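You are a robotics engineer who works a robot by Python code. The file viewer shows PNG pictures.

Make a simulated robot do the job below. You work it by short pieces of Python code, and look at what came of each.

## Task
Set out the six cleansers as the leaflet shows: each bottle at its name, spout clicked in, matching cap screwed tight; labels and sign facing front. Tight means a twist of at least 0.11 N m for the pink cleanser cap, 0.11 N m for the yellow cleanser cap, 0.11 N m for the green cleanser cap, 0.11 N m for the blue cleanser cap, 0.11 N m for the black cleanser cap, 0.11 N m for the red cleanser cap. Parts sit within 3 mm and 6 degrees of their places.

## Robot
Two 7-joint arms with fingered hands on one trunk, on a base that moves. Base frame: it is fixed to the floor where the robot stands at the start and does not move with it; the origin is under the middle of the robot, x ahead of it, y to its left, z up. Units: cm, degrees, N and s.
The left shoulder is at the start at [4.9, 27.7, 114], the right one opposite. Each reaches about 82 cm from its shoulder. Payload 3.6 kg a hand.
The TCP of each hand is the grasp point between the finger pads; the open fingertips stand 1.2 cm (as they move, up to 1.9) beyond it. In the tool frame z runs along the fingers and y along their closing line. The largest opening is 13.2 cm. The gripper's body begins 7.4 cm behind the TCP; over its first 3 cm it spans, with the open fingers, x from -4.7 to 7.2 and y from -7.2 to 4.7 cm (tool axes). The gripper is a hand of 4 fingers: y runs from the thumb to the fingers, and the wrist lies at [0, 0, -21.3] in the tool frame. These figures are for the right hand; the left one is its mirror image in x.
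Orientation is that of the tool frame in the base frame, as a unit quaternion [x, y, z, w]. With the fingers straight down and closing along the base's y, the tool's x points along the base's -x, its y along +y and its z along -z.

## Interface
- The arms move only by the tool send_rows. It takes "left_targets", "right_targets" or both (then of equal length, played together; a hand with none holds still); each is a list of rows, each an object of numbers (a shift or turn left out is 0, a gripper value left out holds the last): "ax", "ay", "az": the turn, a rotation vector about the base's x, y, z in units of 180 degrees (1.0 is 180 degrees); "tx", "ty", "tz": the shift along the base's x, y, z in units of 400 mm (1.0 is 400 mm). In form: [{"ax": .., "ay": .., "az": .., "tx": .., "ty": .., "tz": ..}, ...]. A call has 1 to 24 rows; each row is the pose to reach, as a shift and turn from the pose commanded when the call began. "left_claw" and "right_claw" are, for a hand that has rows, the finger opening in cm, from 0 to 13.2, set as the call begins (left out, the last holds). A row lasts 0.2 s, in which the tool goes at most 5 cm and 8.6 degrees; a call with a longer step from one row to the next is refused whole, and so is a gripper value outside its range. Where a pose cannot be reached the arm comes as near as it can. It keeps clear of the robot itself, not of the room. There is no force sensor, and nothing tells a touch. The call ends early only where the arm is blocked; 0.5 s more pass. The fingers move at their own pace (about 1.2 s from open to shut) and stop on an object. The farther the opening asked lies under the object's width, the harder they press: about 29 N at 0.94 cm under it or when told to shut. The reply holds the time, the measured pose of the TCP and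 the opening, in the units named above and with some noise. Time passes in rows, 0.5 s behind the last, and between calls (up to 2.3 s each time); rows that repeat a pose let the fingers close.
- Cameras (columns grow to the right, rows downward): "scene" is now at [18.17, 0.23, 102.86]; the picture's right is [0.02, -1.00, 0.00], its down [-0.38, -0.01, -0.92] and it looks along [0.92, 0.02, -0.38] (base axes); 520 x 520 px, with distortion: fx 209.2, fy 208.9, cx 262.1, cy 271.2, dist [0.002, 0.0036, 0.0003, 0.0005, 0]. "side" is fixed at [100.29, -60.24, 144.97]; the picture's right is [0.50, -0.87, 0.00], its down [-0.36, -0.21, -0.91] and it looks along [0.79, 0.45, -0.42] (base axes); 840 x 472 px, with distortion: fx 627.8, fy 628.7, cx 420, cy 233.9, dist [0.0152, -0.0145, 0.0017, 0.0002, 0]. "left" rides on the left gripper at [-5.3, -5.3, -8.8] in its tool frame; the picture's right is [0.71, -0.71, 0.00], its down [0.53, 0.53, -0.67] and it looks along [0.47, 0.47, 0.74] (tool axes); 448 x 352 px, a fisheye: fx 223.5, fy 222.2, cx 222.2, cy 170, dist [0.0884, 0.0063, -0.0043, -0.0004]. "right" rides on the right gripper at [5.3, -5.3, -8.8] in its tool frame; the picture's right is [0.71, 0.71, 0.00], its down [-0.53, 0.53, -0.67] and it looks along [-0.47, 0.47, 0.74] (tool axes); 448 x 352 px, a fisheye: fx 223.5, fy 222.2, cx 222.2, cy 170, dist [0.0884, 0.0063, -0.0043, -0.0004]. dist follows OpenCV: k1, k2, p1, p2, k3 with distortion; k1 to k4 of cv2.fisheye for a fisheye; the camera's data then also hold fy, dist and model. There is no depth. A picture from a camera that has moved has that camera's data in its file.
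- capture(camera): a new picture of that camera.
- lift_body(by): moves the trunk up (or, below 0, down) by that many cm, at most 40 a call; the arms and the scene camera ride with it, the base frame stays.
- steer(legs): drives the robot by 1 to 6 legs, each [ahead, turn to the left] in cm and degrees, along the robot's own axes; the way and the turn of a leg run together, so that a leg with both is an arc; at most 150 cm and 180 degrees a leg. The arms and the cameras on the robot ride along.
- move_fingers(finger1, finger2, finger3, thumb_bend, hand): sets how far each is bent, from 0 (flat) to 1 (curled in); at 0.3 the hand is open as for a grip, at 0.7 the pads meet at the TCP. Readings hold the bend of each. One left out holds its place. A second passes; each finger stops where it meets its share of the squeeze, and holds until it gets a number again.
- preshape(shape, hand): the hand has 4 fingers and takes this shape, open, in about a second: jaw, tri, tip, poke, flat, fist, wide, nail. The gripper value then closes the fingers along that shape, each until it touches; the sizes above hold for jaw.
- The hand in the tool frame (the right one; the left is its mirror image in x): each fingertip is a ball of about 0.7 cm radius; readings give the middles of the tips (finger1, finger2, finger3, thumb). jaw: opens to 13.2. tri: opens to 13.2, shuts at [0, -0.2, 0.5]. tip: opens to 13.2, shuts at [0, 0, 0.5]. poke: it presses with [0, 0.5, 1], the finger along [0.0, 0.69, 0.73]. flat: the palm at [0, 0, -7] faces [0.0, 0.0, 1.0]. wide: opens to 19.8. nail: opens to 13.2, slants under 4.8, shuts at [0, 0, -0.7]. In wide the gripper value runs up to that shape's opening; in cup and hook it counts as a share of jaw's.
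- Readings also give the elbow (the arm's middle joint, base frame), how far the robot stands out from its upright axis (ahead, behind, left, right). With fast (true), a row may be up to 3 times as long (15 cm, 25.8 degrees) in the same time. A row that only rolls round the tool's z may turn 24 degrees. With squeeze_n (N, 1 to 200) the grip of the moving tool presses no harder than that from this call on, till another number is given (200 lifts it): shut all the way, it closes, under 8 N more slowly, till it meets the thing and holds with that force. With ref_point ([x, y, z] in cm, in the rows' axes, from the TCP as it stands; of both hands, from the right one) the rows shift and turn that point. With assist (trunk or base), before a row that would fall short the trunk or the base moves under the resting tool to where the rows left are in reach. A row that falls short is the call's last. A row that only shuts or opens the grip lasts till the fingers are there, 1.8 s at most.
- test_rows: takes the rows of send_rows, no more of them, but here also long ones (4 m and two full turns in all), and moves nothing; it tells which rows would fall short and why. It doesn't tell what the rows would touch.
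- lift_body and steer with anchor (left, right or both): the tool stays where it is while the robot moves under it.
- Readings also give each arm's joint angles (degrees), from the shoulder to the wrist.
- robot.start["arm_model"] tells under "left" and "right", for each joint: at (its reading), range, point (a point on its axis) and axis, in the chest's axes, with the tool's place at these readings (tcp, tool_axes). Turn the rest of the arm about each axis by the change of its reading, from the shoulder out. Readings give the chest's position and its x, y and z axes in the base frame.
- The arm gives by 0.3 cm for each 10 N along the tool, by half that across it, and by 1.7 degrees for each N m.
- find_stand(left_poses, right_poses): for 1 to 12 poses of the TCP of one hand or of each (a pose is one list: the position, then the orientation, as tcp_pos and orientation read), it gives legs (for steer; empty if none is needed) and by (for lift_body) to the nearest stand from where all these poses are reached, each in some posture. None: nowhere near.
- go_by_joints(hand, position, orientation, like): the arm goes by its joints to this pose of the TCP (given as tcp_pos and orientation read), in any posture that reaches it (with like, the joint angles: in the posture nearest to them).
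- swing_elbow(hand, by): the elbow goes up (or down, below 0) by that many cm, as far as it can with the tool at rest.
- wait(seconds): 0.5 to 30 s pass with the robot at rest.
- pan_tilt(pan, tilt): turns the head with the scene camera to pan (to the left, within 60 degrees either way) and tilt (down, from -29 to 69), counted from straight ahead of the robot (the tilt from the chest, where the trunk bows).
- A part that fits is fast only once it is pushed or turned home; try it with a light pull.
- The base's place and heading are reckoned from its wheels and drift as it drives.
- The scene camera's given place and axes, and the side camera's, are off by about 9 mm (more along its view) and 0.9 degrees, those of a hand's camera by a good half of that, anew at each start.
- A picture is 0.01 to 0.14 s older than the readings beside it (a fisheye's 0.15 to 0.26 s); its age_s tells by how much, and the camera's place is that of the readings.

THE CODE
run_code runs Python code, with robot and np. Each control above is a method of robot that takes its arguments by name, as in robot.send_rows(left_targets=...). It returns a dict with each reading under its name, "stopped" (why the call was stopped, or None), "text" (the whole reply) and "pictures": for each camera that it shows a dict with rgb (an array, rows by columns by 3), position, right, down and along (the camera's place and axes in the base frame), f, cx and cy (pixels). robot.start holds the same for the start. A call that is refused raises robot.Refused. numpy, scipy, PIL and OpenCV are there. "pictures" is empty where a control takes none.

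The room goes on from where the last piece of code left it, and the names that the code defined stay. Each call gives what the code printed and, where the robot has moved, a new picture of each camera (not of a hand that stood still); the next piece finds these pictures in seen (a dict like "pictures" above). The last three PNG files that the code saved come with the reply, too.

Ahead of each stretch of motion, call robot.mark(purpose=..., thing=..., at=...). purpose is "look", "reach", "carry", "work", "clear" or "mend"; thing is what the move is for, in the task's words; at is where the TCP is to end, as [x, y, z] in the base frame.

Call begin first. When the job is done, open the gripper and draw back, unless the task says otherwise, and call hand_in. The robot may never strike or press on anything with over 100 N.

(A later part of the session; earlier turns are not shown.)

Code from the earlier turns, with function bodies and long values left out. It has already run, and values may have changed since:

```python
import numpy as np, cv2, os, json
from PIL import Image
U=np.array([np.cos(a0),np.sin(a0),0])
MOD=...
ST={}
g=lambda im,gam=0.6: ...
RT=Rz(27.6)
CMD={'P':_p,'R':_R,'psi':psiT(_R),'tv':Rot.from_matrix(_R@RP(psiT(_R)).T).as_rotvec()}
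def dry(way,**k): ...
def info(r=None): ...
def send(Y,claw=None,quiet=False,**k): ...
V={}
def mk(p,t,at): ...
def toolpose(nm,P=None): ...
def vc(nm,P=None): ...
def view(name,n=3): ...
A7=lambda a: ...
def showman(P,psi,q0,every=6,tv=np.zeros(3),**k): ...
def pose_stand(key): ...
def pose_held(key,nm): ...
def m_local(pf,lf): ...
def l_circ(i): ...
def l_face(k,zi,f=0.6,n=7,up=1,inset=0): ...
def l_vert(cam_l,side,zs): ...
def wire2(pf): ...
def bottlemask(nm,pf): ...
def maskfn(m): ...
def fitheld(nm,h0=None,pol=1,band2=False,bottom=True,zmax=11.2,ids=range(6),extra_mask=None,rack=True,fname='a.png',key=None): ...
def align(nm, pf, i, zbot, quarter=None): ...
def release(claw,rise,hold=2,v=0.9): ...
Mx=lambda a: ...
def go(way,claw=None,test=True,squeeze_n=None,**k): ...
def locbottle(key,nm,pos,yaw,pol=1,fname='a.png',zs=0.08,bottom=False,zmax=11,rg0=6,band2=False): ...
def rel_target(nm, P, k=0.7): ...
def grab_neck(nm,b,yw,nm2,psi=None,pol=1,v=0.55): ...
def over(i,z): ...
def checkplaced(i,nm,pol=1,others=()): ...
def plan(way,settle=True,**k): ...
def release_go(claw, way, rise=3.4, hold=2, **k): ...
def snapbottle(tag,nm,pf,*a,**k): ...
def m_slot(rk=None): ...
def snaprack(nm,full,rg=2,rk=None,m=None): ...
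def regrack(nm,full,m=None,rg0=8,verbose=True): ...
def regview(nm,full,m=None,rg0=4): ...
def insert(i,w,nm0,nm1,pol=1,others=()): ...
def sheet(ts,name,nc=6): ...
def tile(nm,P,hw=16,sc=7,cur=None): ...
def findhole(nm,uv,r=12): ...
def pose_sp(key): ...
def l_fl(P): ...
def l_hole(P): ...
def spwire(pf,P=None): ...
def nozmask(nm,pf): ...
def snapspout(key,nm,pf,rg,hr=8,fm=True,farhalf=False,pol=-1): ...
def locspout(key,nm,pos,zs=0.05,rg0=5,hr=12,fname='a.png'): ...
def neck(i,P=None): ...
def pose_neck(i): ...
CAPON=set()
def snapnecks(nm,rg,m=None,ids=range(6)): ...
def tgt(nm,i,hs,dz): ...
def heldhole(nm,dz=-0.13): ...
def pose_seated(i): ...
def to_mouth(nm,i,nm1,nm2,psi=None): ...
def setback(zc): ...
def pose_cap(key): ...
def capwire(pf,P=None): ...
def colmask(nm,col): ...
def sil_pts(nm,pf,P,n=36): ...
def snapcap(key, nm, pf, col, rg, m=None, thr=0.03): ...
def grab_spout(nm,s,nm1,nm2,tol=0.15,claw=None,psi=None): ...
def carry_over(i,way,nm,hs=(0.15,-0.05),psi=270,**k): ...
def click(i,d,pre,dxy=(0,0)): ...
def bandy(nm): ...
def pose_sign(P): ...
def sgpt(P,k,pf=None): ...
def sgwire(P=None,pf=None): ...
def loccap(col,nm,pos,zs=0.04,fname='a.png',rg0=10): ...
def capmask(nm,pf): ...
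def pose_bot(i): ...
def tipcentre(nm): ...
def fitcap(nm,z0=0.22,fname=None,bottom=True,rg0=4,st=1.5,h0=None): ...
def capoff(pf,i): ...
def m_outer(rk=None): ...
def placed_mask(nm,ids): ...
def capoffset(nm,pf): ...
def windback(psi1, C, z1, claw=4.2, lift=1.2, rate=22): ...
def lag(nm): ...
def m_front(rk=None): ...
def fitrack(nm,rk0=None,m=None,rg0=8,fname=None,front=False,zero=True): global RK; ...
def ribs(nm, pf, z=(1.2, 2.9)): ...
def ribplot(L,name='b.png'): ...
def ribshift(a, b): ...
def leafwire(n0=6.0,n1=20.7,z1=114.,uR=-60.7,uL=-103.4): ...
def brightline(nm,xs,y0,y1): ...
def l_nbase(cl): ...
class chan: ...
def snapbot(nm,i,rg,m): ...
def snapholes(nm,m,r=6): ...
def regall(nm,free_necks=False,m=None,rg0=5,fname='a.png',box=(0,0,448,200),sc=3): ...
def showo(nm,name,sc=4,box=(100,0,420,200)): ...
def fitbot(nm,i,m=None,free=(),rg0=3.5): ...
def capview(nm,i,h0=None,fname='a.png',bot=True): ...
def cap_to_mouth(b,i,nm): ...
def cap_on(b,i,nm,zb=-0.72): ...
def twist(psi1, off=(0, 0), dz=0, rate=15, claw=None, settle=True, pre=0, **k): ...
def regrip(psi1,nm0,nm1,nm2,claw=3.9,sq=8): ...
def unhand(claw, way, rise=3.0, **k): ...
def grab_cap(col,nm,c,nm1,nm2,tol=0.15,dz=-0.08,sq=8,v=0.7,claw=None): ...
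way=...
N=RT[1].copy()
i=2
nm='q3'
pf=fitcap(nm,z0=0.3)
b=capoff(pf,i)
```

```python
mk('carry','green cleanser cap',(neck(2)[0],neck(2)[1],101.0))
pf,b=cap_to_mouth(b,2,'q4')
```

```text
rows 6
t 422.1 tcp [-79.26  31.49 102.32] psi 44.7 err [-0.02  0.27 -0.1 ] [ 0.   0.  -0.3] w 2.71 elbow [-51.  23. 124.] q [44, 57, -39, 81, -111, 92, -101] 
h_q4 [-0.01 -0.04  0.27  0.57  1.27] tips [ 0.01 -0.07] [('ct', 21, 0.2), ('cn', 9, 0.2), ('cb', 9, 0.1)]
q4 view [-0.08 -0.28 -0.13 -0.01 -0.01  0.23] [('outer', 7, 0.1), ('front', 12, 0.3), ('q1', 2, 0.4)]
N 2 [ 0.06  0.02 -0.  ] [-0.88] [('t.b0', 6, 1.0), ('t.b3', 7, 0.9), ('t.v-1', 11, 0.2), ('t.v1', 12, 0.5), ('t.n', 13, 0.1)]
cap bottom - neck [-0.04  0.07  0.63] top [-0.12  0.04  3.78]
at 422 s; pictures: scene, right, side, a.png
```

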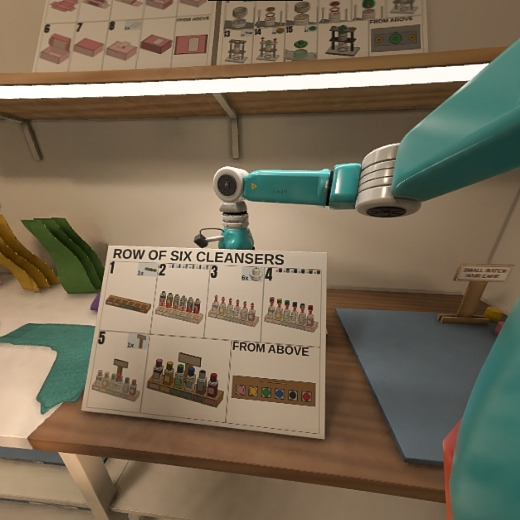

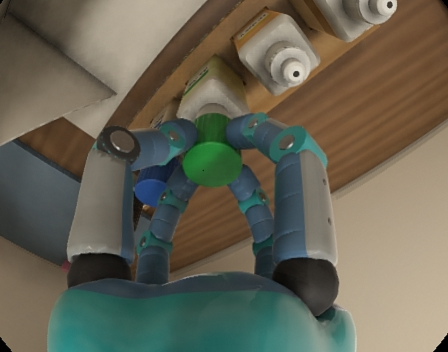

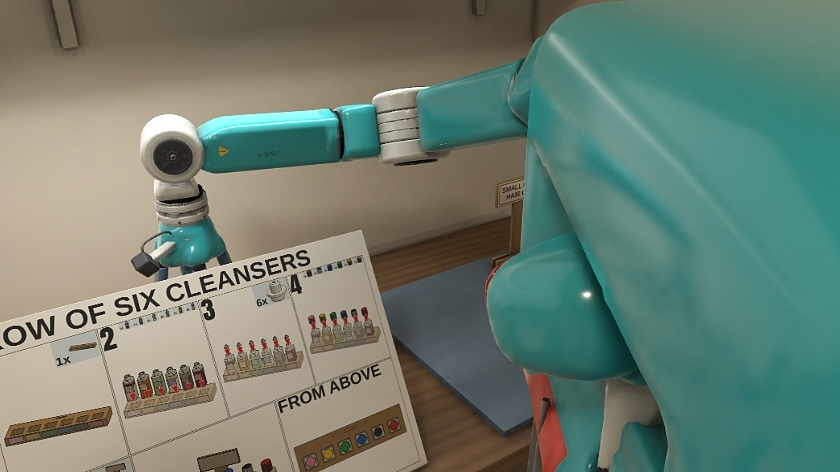

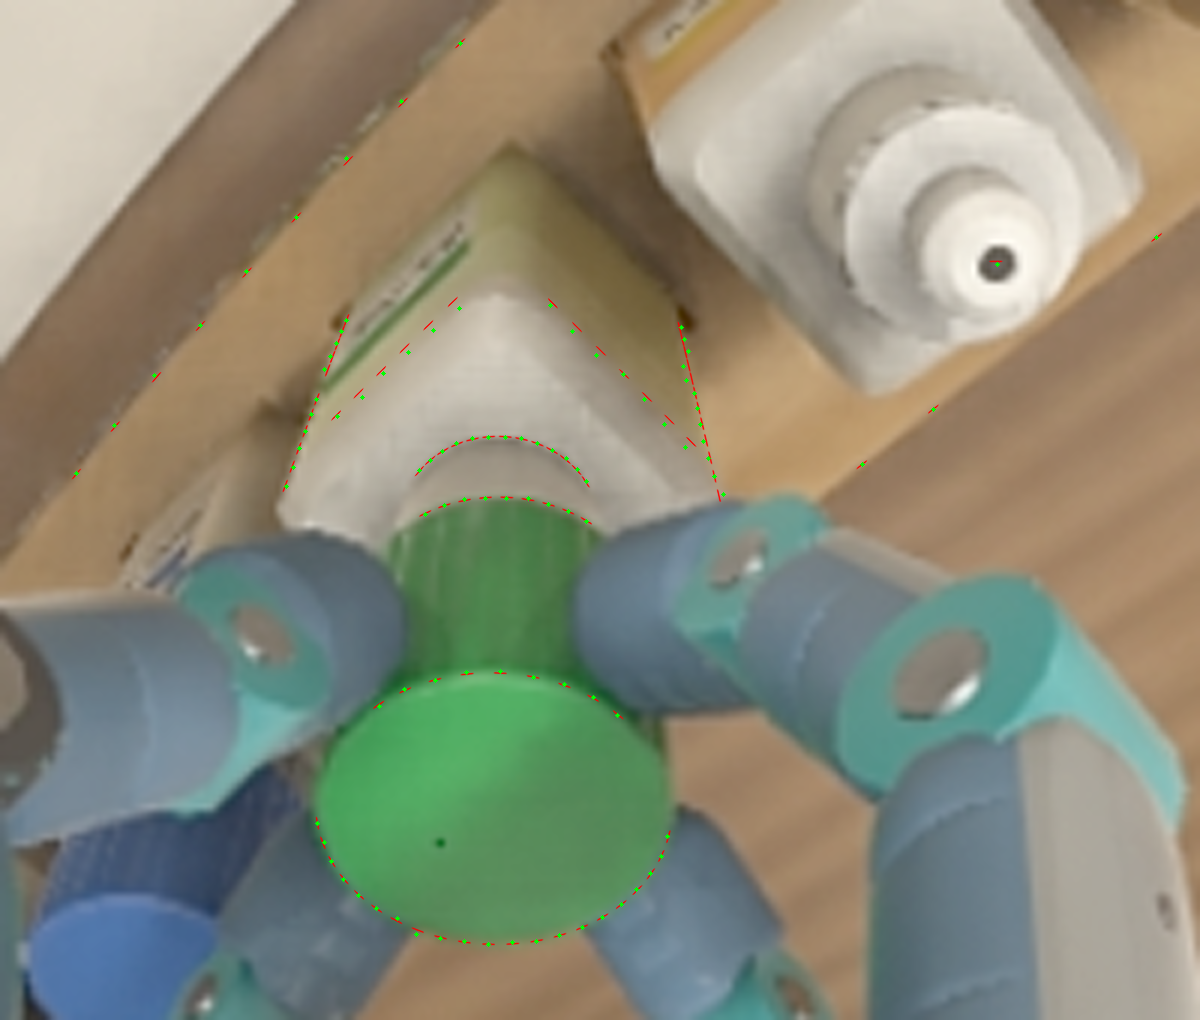

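```python
pf,b=cap_on(b,2,'q5')
print(capoffset('q5',pf))
showman(CMD['P']-[0,0,0.5],180,ST['right_joint angles'],every=3)
```

```text
rows 7
t 424.0 tcp [-79.21  31.42 100.86] psi 44.7 err [-0.01  0.27 -0.2 ] [ 0.   0.  -0.3] w 2.71 elbow [-52.  23. 123.] q [42, 55, -38, 80, -113, 91, -102] 
h_q5 [-0.02 -0.05  0.26  0.62  1.07] tips [ 0.01 -0.07] [('ct', 21, 0.2), ('cn', 9, 0.1), ('cb', 9, 0.1)]
q5 view [ 0.09 -0.19 -0.04  0.02 -0.    0.1 ] [('outer', 2, 0.1), ('front', 11, 0.3), ('q1', 2, 0.4)]
cap bottom - neck [ 0.    0.02 -0.89] top [-0.07 -0.    2.26]
[-0.02  0.05]
   [  35.   18.   16.   79. -170.  116. -269.] elbow [-60.  12. 112.] margin -6 
   [  34.   23.   10.   79. -162.  115. -264.] elbow [-59.  13. 112.] margin -0 
   [  33.   27.    4.   79. -155.  113. -259.] elbow [-57.  15. 113.] margin 2 
   [  33.   32.   -2.   79. -147.  111. -254.] elbow [-56.  16. 114.] margin 4 
   [  33.   37.   -8.   79. -140.  108. -250.] elbow [-54.  18. 115.] margin 7 
   [  34.   41.  -15.   79. -133.  104. -246.] elbow [-53.  19. 117.] margin 11 
   [  36.   46.  -22.   79. -126.  100. -242.] elbow [-53.  20. 118.] margin 15 
   [  38.   50.  -29.   79. -120.   96. -240.] elbow [-52.  21. 120.] margin 19 
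   [  41.   54.  -37.   79. -114.   91. -237.] elbow [-52.  22. 122.] margin 24 
   [  45.   58.  -45.   80. -109.   87. -235.] elbow [-51.  23. 124.] margin 28 
   [  47.   60.  -51.   80. -105.   84. -235.] elbow [-52.  24. 126.] margin 31 
   [  52.   62.  -59.   80. -100.   79. -233.] elbow [-52.  24. 128.] margin 36 
   [  57.   64.  -68.   80.  -96.   75. -233.] elbow [-52.  25. 130.] margin 40 
   [  62.   65.  -77.   80.  -91.   70. -232.] elbow [-53.  25. 132.] margin 45 
   [  67.   66.  -86.   80.  -87.   66. -233.] elbow [-53.  25. 133.] margin 49 
   [  73.   66.  -94.   80.  -83.   62. -233.] elbow [-54.  25. 135.] margin 53 
   [  78.   65. -103.   80.  -78.   58. -234.] elbow [-55.  25. 137.] margin 44 
   [  83.   64. -112.   80.  -73.   54. -235.] elbow [-56.  24. 138.] margin 35 
   [  88.   62. -120.   80.  -67.   50. -237.] elbow [-57.  24. 139.] margin 27 
   [  92.   60. -128.   80.  -61.   46. -239.] elbow [-59.  23. 141.] margin 19 
   [  95.   57. -135.   80.  -54.   43. -243.] elbow [-60.  23. 142.] margin 12 
   [  98.   55. -142.   79.  -47.   40. -247.] elbow [-61.  22. 143.] margin 5 
   [ 101.   52. -148.   79.  -39.   37. -251.] elbow [-63.  21. 143.] margin -1 
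   [ 103.   49. -153.   79.  -30.   35. -256.] elbow [-64.  20. 144.] margin -6
at 424 s; pictures: scene, right, side, a.png
```

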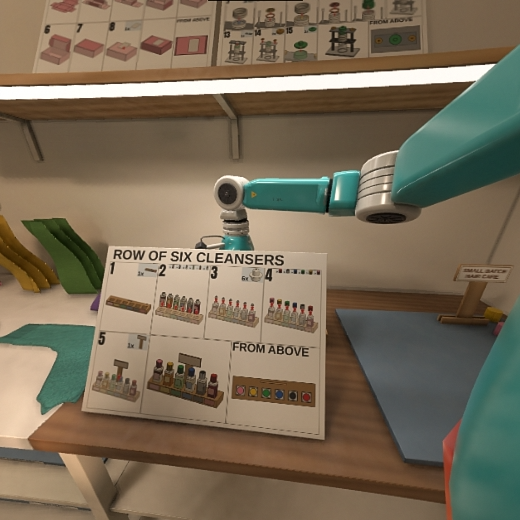

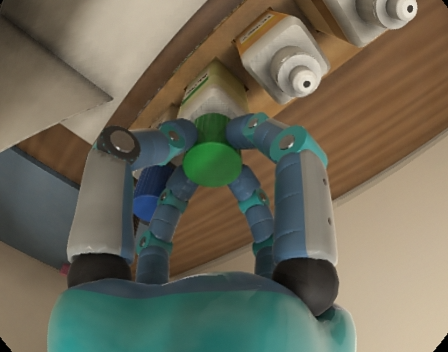

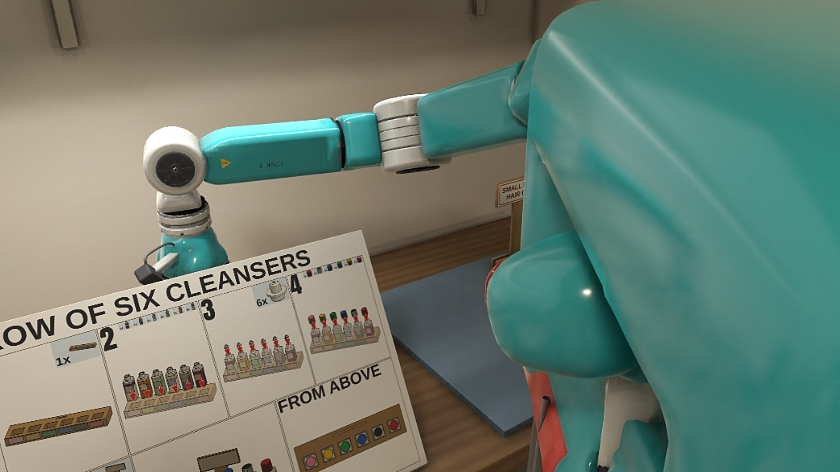

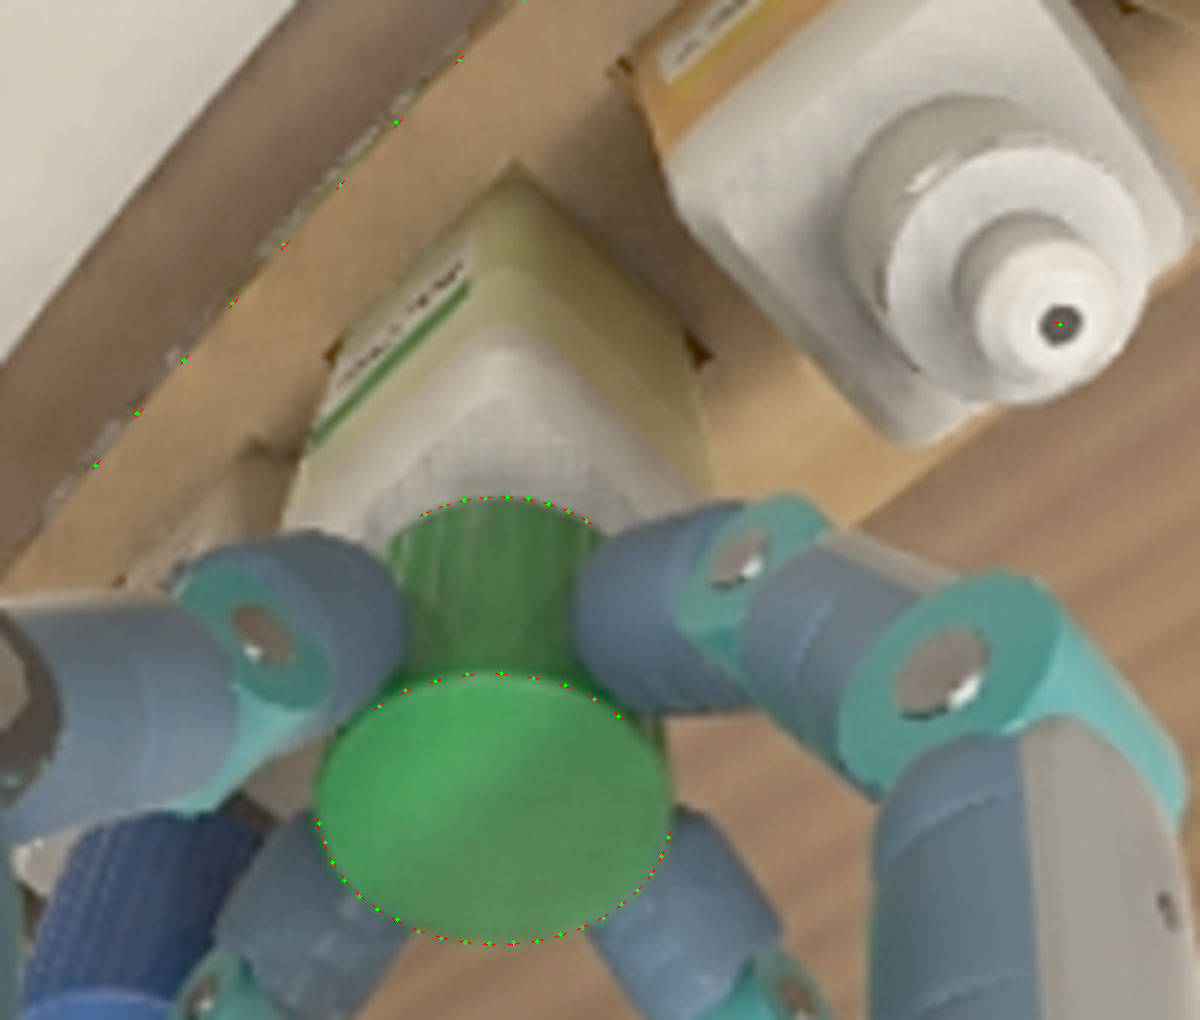

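```python
mk('work','green cleanser cap',(neck(2)[0],neck(2)[1],100.4))
twist(190,capoffset('q5',pf),dz=-0.17,pre=-0.93-b[2]-0.17,rate=17)
view('q6',5); pf=fitcap('q6',z0=0.35,fname='a.png'); lag('q6'); regall('q6',m=capmask('q6',pf)); capoff(pf,2)
```

```text
rows 19
t 428.3 tcp [-79.17  31.36 100.58] psi 190.3 err [ 0.03  0.1  -0.1 ] [-0.1 -0.1  0.3] w 2.77 elbow [-53.  20. 118.] q [36, 46, -21, 79, -126, 101, 107] 
h_q6 [-0.05 -0.04  0.28  0.25  0.45] tips [ 0.01 -0.07] [('ct', 21, 0.2), ('cn', 9, 0.1), ('cb', 9, 0.5)]
q6 lag deg [-0.06 -0.14  0.31] [-0.12 -0.11  0.34] pos err [-0.1   0.17 -0.03] z 100.65 tips [[2.03, 0.04, 0.54], [-0.01, 1.94, 0.45], [-1.92, 0.0, 0.47], [0.04, -1.85, 0.45]] 2.77
q6 view [ 0.17 -0.36 -0.03  0.01  0.01  0.01] [('outer', 10, 0.4), ('slot', 12, 0.1), ('front', 2, 0.2), ('q0', 2, 0.9), ('q1', 2, 0.7)]
cap bottom - neck [-0.05 -0.08 -1.05] top [-0.03 -0.09  2.09]
at 428 s; pictures: scene, right, side, a.png
```

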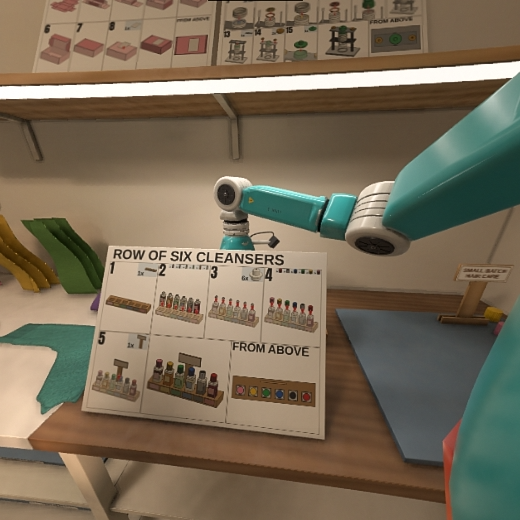

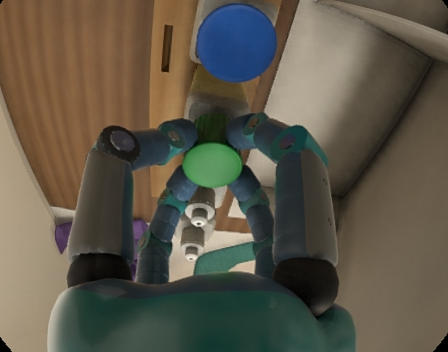

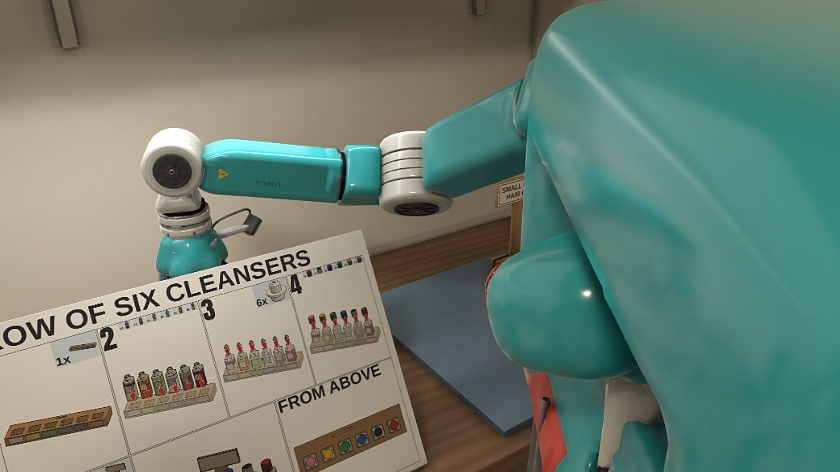

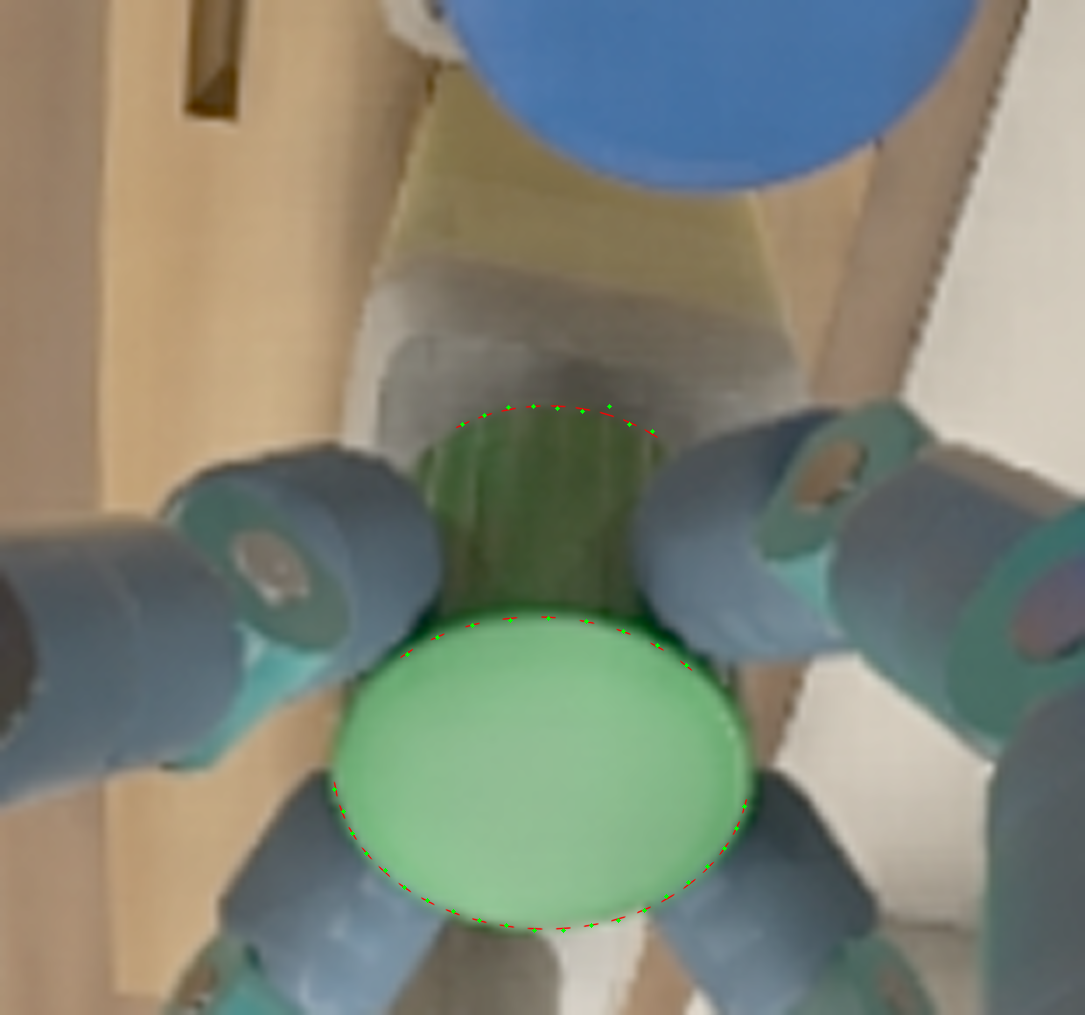

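```python
off=regrip(390,'q6','q7','q8')
twist(195,off,dz=-0.2,rate=17)
view('q9',5); pf=fitcap('q9',z0=0.3,fname='a.png'); lag('q9'); regall('q9',m=capmask('q9',pf)); capoff(pf,2)
```

```text
rows 19 max step 19.40000000000009
t 432.8 tcp [-79.33  31.38 100.66] psi 30.0 err [-0.09  0.17  0.02] [0.2 0.  0. ] w 3.85 elbow [-51.  23. 124.] q [45, 58, -46, 80, -108, 87, -85] 
h_q7 [-0.05 -0.05  0.18  0.62  0.9 ] tips [ 0.01 -0.04] [('ct', 21, 0.1), ('cn', 9, 0.1), ('cb', 9, 0.1)]
off [0.02 0.07]
t 434.0 tcp [-79.33  31.38 100.62] psi 29.9 err [-0.08  0.17 -0.02] [ 0.2 -0.1 -0.1] w 2.7 elbow [-51.  23. 124.] q [45, 58, -46, 80, -108, 87, -85] 
h_q8 [-0.04 -0.04  0.29  0.3   0.77] tips [-0.03 -0.05] [('ct', 21, 0.3), ('cn', 9, 0.1), ('cb', 9, 0.1)]
rows 16
t 437.6 tcp [-79.26  31.46 100.47] psi 195.1 err [-0.06  0.15  0.03] [ 0.1 -0.2  0.1] w 2.75 elbow [-53.  20. 119.] q [36, 46, -23, 79, -126, 100, 102] 
h_q9 [-0.1  -0.02  0.33  0.34 -0.01] tips [-0.07 -0.01] [('ct', 21, 0.2), ('cn', 9, 0.1), ('cb', 8, 0.1)]
q9 lag deg [ 0.18 -0.17  0.09] [ 0.11 -0.23  0.11] pos err [-0.11  0.08 -0.01] z 100.43 tips [[1.94, -0.02, 0.53], [-0.04, 2.12, 0.48], [-2.02, 0.04, 0.46], [0.14, -2.01, 0.54]] 2.75
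q9 view [ 0.06 -0.27 -0.06 -0.06 -0.    0.03] [('outer', 10, 0.3), ('slot', 12, 0.2), ('front', 2, 0.2), ('q0', 2, 1.4), ('q1', 2, 0.1)]
cap bottom - neck [-0.19 -0.02 -1.25] top [-0.19 -0.04  1.89]
at 438 s; pictures: scene, right, side, a.png
```

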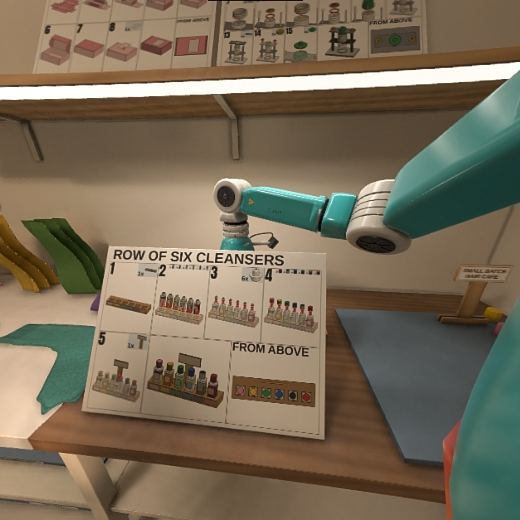

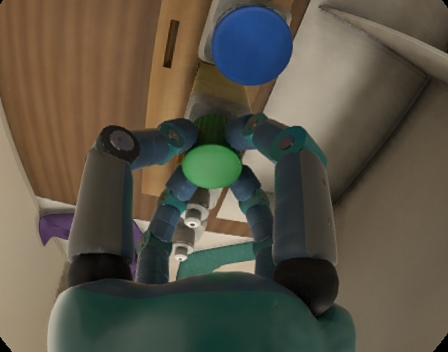

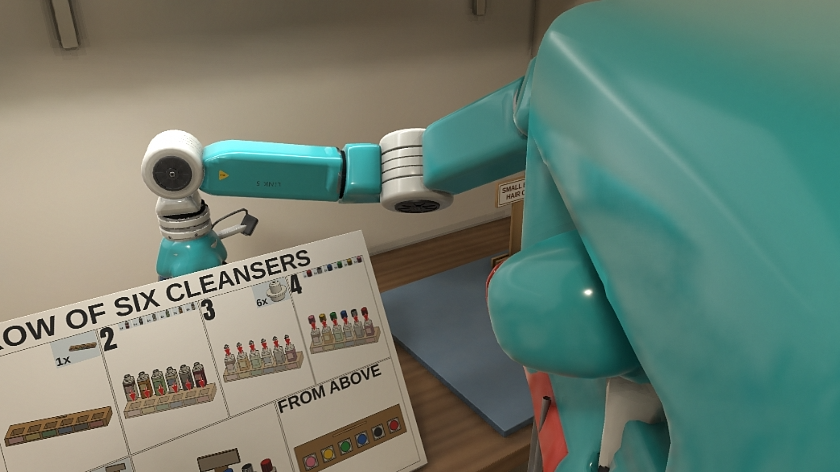

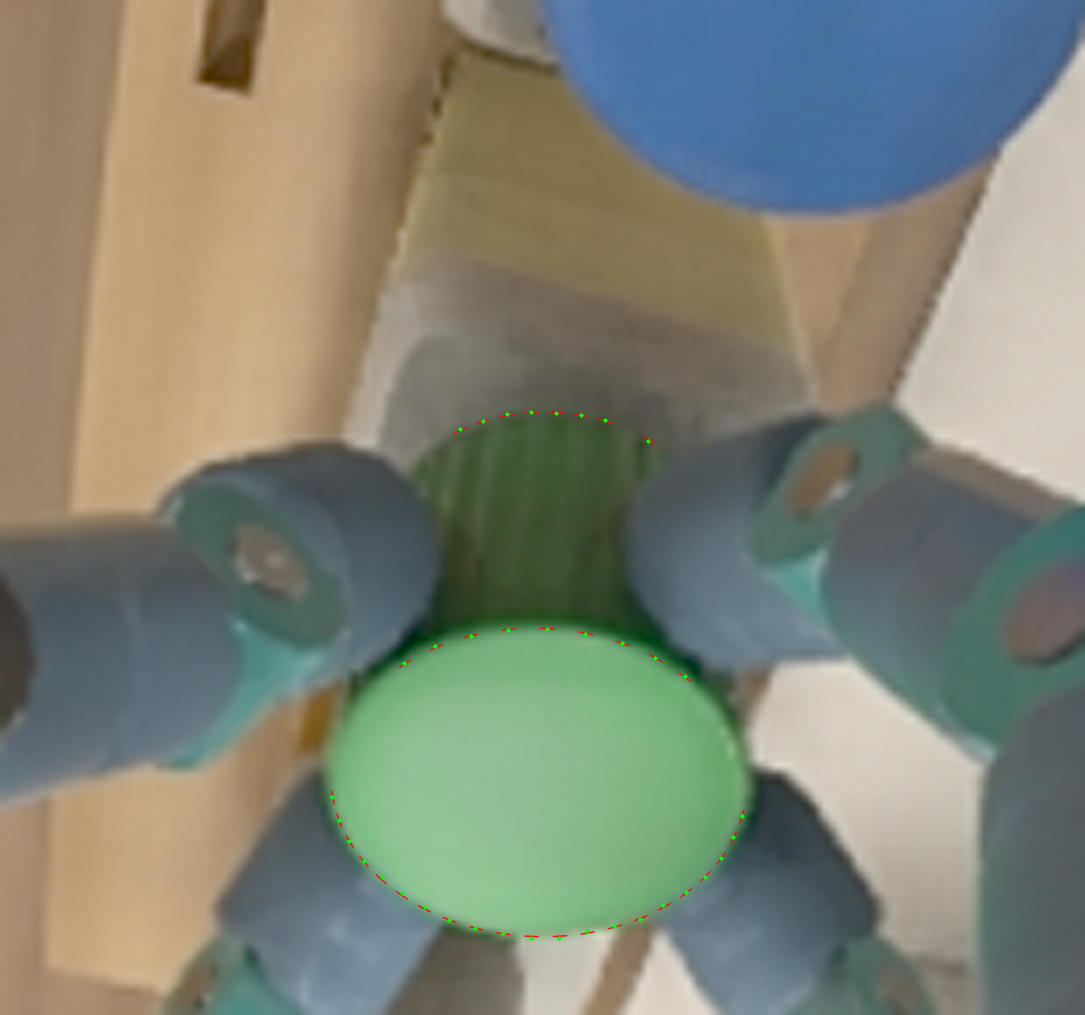

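```python
off=regrip(368,'q9','q10','q11')
twist(200,off,dz=-0.18,rate=15)
view('q12',6); pf=fitcap('q12',z0=0.3,fname='a.png'); lag('q12'); regall('q12',m=capmask('q12',pf)); capoff(pf,2)
```

```text
rows 17 max step 20.875000000000057
t 441.9 tcp [-79.42  31.45 100.44] psi 7.8 err [-0.12  0.19 -0.14] [ 0.2 -0.  -0.2] w 3.78 elbow [-52.  23. 124.] q [44, 57, -44, 79, -110, 88, -64] 
h_q10 [-0.11  0.    0.25  0.48  0.95] tips [-0.   -0.02] [('ct', 21, 0.2), ('cn', 9, 0.1), ('cb', 9, 0.1)]
off [0.1  0.01]
t 443.2 tcp [-79.39  31.45 100.44] psi 7.8 err [-0.1   0.19 -0.14] [ 0.2 -0.  -0.2] w 2.63 elbow [-52.  23. 124.] q [44, 57, -44, 79, -110, 88, -64] 
h_q11 [-0.07 -0.04  0.31  0.59  1.34] tips [-0.11 -0.02] [('ct', 21, 0.2), ('cn', 9, 0.2), ('cb', 9, 0.1)]
rows 15
t 446.4 tcp [-79.17  31.46 100.35] psi 200.8 err [ 0.01  0.1  -0.05] [-0.1 -0.1  0.8] w 2.59 elbow [-53.  21. 118.] q [36, 46, -22, 78, -126, 100, 96] 
h_q12 [-0.16 -0.14  0.31  0.36  0.27] tips [-0.08 -0.15] [('ct', 21, 0.1), ('cn', 9, 0.2), ('cb', 9, 0.2)]
q12 lag deg [-0.22 -0.16  0.7 ] [-0.11 -0.12  0.75] pos err [-0.12  0.14 -0.1 ] z 100.3 tips [[2.04, -0.01, 0.45], [-0.01, 2.11, 0.67], [-1.94, 0.06, 0.58], [0.0, -1.78, 0.49]] 2.59
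q12 view [ 0.14 -0.23  0.04 -0.02  0.01  0.08] [('outer', 11, 0.5), ('slot', 12, 0.1)]
cap bottom - neck [-0.14 -0.03 -1.3 ] top [-0.13 -0.03  1.84]
at 446 s; pictures: scene, right, side, a.png
```

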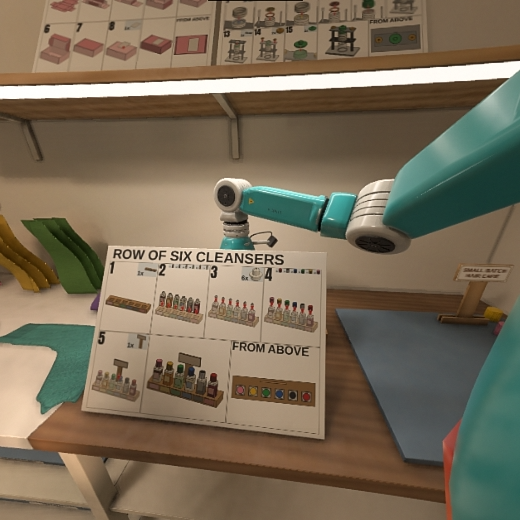

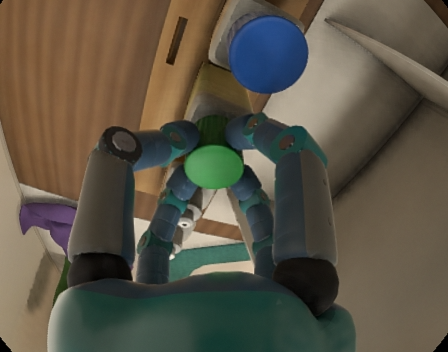

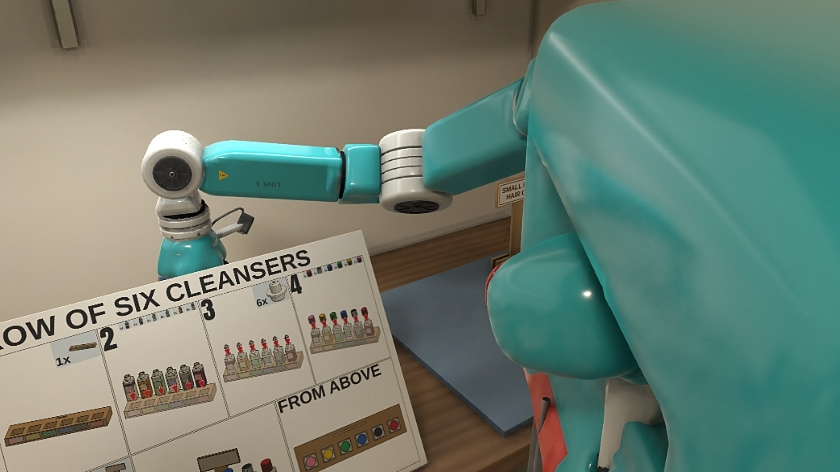

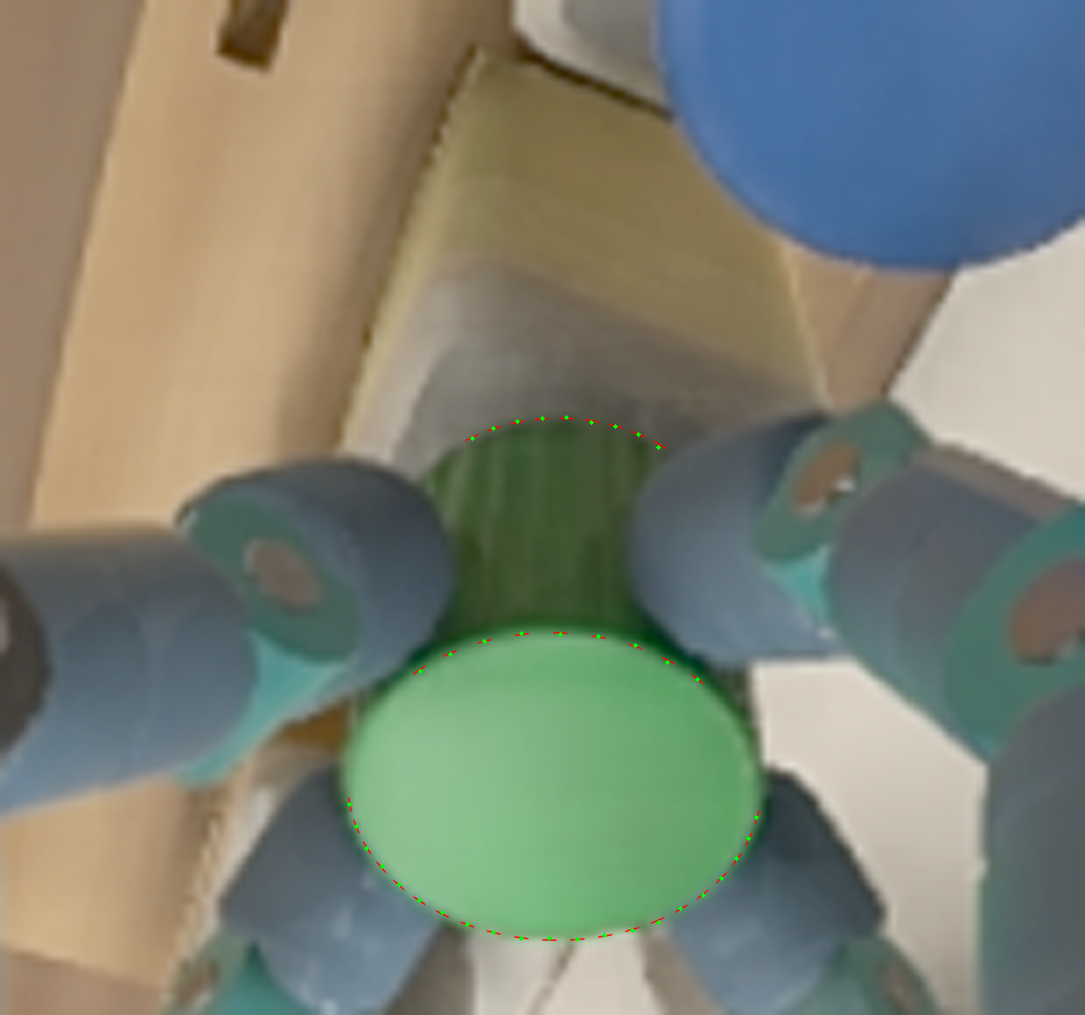

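```python
twist(195,capoffset('q12',pf),rate=3)
view('q13',6); pf=fitcap('q13',z0=0.3); lag('q13'); ribshift('q12','q13'); regall('q13',m=capmask('q13',pf)); capoff(pf,2)
```

```text
rows 6
t 448.1 tcp [-79.17  31.54 100.32] psi 195.6 err [-0.01  0.19 -0.08] [-0.2 -0.2  0.6] w 2.64 elbow [-52.  20. 118.] q [36, 46, -22, 78, -126, 100, 101] 
h_q13 [-0.1  -0.07  0.32  0.46  0.39] tips [-0.01 -0.07] [('ct', 20, 0.2), ('cn', 9, 0.2), ('cb', 9, 0.1)]
q13 lag deg [-0.18 -0.32  0.52] [-0.23 -0.22  0.63] pos err [-0.1   0.12 -0.15] z 100.25 tips [[2.04, -0.01, 0.45], [-0.01, 2.11, 0.67], [-1.96, -0.04, 0.51], [0.01, -1.99, 0.45]] 2.64
rib shift deg -3.5 corr 0.64 at 0: -0.01
q13 view [ 0.14 -0.32  0.02  0.01  0.02  0.09] [('outer', 10, 0.2), ('slot', 12, 0.2), ('front', 1, 0.3), ('q1', 2, 0.6)]
cap bottom - neck [-0.07 -0.04 -1.36] top [-0.06 -0.04  1.78]
at 448 s; pictures: scene, right, side, b.png
```

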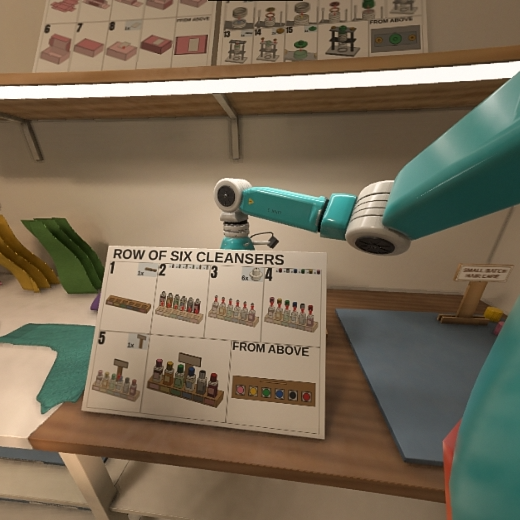

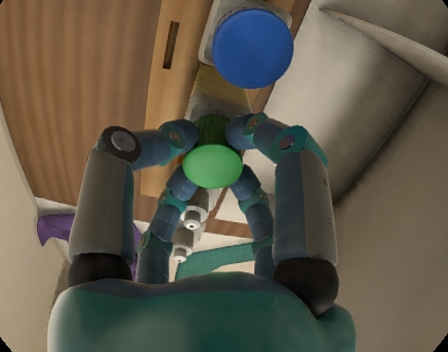

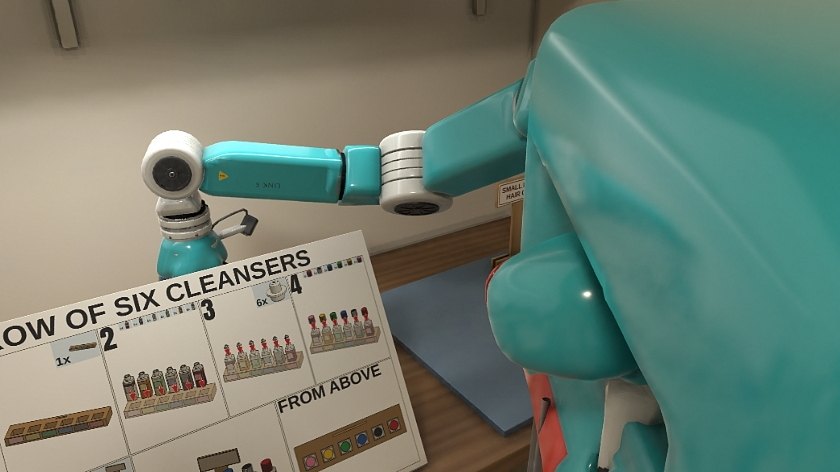

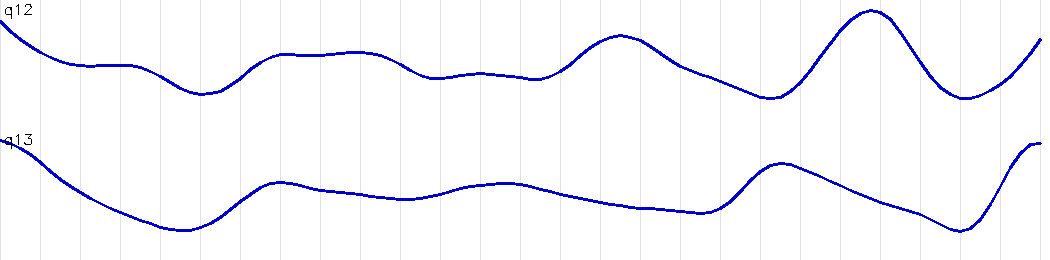

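```python
CAPON.add(2)
print([k for k in V][-40:])
print('cam rel',vc('q13')['position']-toolpose('q13')[0])
print('elbow-out'); showman([-5.65,8.7,90.2],290,[-40,57,28,67,-105,70,-60],every=4)
print(MOD['right']['rg'])
```

```text
['o9', 'o10', 'o10b', 'o11', 'o12', 'o13', 'o14', 'o15', 'o16', 'o17', 'o18', 'o19', 'o20', 'o21', 'o22', 'p0', 'p1', 'p2', 'p3', 'p4', 'p5', 'p6', 'p7', 'p8', 'p9', 'p10', 'q0', 'q1', 'q2', 'q3', 'q4', 'q5', 'q6', 'q7', 'q8', 'q9', 'q10', 'q11', 'q12', 'q13']
cam rel [7.49 1.56 9.26]
elbow-out
   [ -24.   17.  107.   79. -163.  103. -121.] elbow [-30.  -7. 108.] margin 1 
   [ -30.   15.   99.   79. -154.  100. -114.] elbow [-28.  -9. 109.] margin 10 
   [ -37.   15.   90.   79. -145.   96. -108.] elbow [-26. -11. 111.] margin 19 
   [ -43.   15.   80.   79. -136.   91. -102.] elbow [-25. -13. 113.] margin 23 
   [ -50.   17.   71.   79. -128.   86.  -97.] elbow [-23. -14. 115.] margin 16 
   [ -56.   20.   62.   79. -120.   79.  -92.] elbow [-21. -15. 118.] margin 10 
   [ -62.   24.   53.   79. -112.   72.  -89.] elbow [-19. -15. 121.] margin 4 
   [ -67.   29.   44.   79. -104.   65.  -86.] elbow [-18. -14. 124.] margin -1 
   [-71.  33.  38.  78. -98.  59. -85.] elbow [-17. -13. 127.] margin -5 
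   [ -71.   83.  -38.   78.   35.   24. -157.] elbow [-20.   8. 137.] margin -5 
   [ -66.   86.  -47.   79.   45.   26. -164.] elbow [-20.   9. 136.] margin 0 
   [ -59.   88.  -57.   79.   53.   29. -169.] elbow [-21.  10. 136.] margin 7 
[[ -66.  170.]
 [ -23.  147.]
 [-147.  147.]
 [   2.  144.]
 [-164.  164.]
 [-115.  115.]
 [-172.  172.]]
at 448 s; pictures: none, as the robot has not moved
```

```python
try:
    ribshift('p9','p10')
except Exception as e: print(e)
print('elbow-up'); showman([-5.65,8.7,90.2],270,[-34,90,-94,79,72,38,-158],every=4)
for nm in ['p0','p1','q0','q1']:
    c=vc(nm); print(nm,toolpose(nm)[0],V[nm]['cmd']['psi'])
```

```text
rib shift deg 3.5 corr 0.95 at 0: -0.22
elbow-up
   [   2.   80. -152.   78.   95.   58. -161.] elbow [-29.  17. 127.] margin -5 
   [  -3.   84. -140.   78.   89.   53. -161.] elbow [-28.  16. 129.] margin 7 
   [ -11.   87. -128.   79.   83.   48. -161.] elbow [-26.  16. 130.] margin 19 
   [ -19.   89. -115.   79.   79.   44. -160.] elbow [-25.  15. 132.] margin 32 
   [ -27.   90. -103.   79.   74.   41. -159.] elbow [-25.  14. 133.] margin 39 
   [ -34.   90.  -94.   79.   71.   38. -158.] elbow [-24.  13. 133.] margin 32 
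   [ -42.   90.  -82.   79.   66.   35. -156.] elbow [-23.  12. 134.] margin 24 
   [ -51.   90.  -70.   79.   61.   32. -153.] elbow [-22.  11. 135.] margin 15 
   [ -58.   88.  -59.   79.   54.   30. -150.] elbow [-21.  10. 136.] margin 8 
   [ -65.   86.  -48.   79.   46.   27. -145.] elbow [-21.   9. 136.] margin 1 
   [ -70.   84.  -39.   78.   37.   24. -138.] elbow [-20.   8. 137.] margin -4 
p0 [-22.52  22.1   93.38] 290.0
p1 [-22.55  22.11  90.13] 290.0
q0 [-20.56  32.98  93.12] 180.0
q1 [-20.5   33.21  90.11] 180.0
at 448 s; pictures: b.png
```

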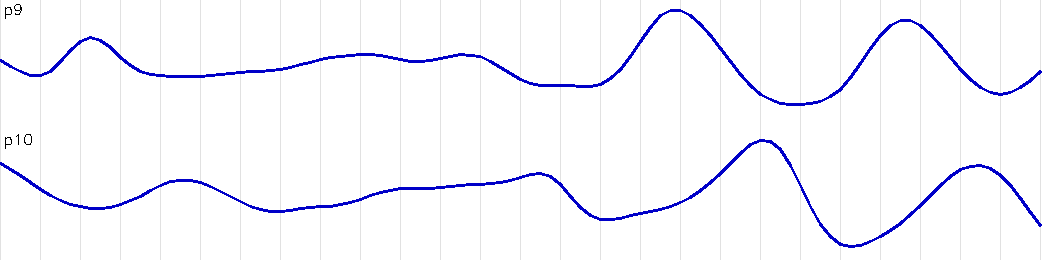

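```python
def ribshift2(a,b):
    ra=ribs(a,pose_held('h_'+a,a)); rb=ribs(b,pose_held('h_'+b,b)); m=slice(18,-18)
    sh=np.arange(-16,17); cc=[np.corrcoef(ra[m],np.roll(rb,-s)[m])[0,1] for s in sh]
    print(a,b,[(s*0.5,round(c,2)) for s,c in zip(sh,cc)][::2]); ribplot([(a,ra),(b,rb)])
ribshift2('p9','p10'); ribshift2('q12','q13')
Image.fromarray(np.hstack([cv2.resize(g(V[n]['rgb'][105:160,185:245],0.5),None,fx=10,fy=10,interpolation=cv2.INTER_CUBIC) for n in ('q12','q13')])).save('a.png')
```

```text
p9 p10 [(np.float64(-8.0), np.float64(0.59)), (np.float64(-7.0), np.float64(0.6)), (np.float64(-6.0), np.float64(0.39)), (np.float64(-5.0), np.float64(0.01)), (np.float64(-4.0), np.float64(-0.35)), (np.float64(-3.0), np.float64(-0.64)), (np.float64(-2.0), np.float64(-0.83)), (np.float64(-1.0), np.float64(-0.76)), (np.float64(0.0), np.float64(-0.47)), (np.float64(1.0), np.float64(-0.09)), (np.float64(2.0), np.float64(0.32)), (np.float64(3.0), np.float64(0.69)), (np.float64(4.0), np.float64(0.93)), (np.float64(5.0), np.float64(0.92)), (np.float64(6.0), np.float64(0.65)), (np.float64(7.0), np.float64(0.19)), (np.float64(8.0), np.float64(-0.28))]
q12 q13 [(np.float64(-8.0), np.float64(0.19)), (np.float64(-7.0), np.float64(0.48)), (np.float64(-6.0), np.float64(0.56)), (np.float64(-5.0), np.float64(0.45)), (np.float64(-4.0), np.float64(0.23)), (np.float64(-3.0), np.float64(-0.03)), (np.float64(-2.0), np.float64(-0.32)), (np.float64(-1.0), np.float64(-0.58)), (np.float64(0.0), np.float64(-0.69)), (np.float64(1.0), np.float64(-0.62)), (np.float64(2.0), np.float64(-0.42)), (np.float64(3.0), np.float64(-0.09)), (np.float64(4.0), np.float64(0.4)), (np.float64(5.0), np.float64(0.81)), (np.float64(6.0), np.float64(0.9)), (np.float64(7.0), np.float64(0.69)), (np.float64(8.0), np.float64(0.25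))]
at 448 s; pictures: b.png, a.png
```

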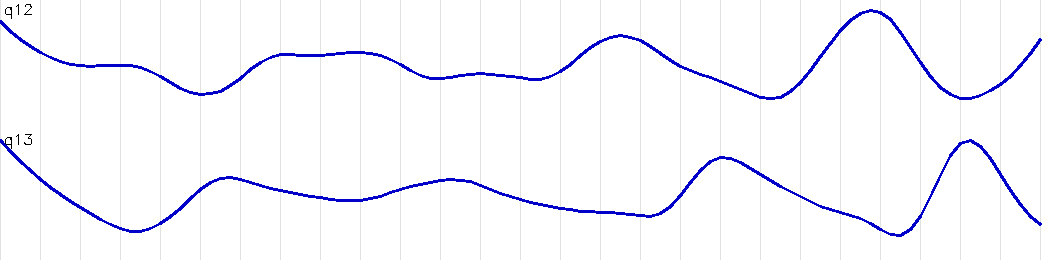

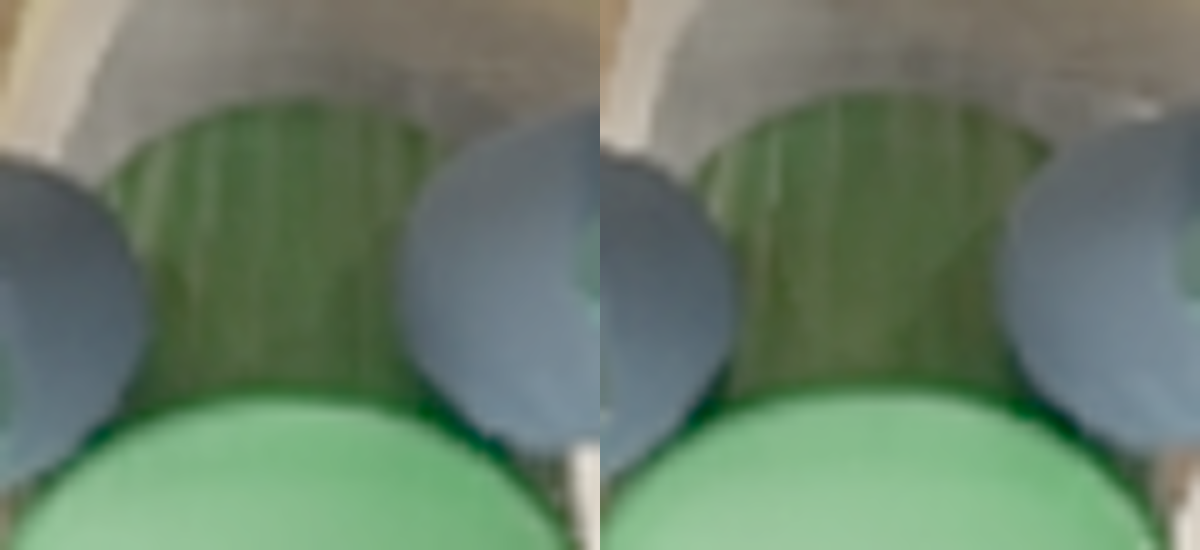

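```python
way=[(-72,31.2,104.6,203),(-55,29.5,104.6,215),(-35,21,101.5,238),(-16,12,96.8,263),(-7.8,9.2,93.6,272)]
Y,k0=unhand(3.8,way,v=3.8,ve=1.0)
print(Y[:8].round(1)[:,:4],k0)
mk('clear','green cleanser cap',(-78.7,31.3,103.4)); send(Y[:k0],3.8) if False else None
```

```text
rows 29
[[-79.2  31.3 100.4 195.5]
 [-79.2  31.3 101.2 195.3]
 [-79.1  31.3 102.5 196.8]
 [-77.9  31.3 103.7 200.1]
 [-75.5  31.3 104.3 201.5]
 [-72.3  31.2 104.6 202.8]
 [-68.6  31.  104.6 205.2]
 [-64.8  30.7 104.6 207.6]] 4
at 448 s; pictures: scene, side
```

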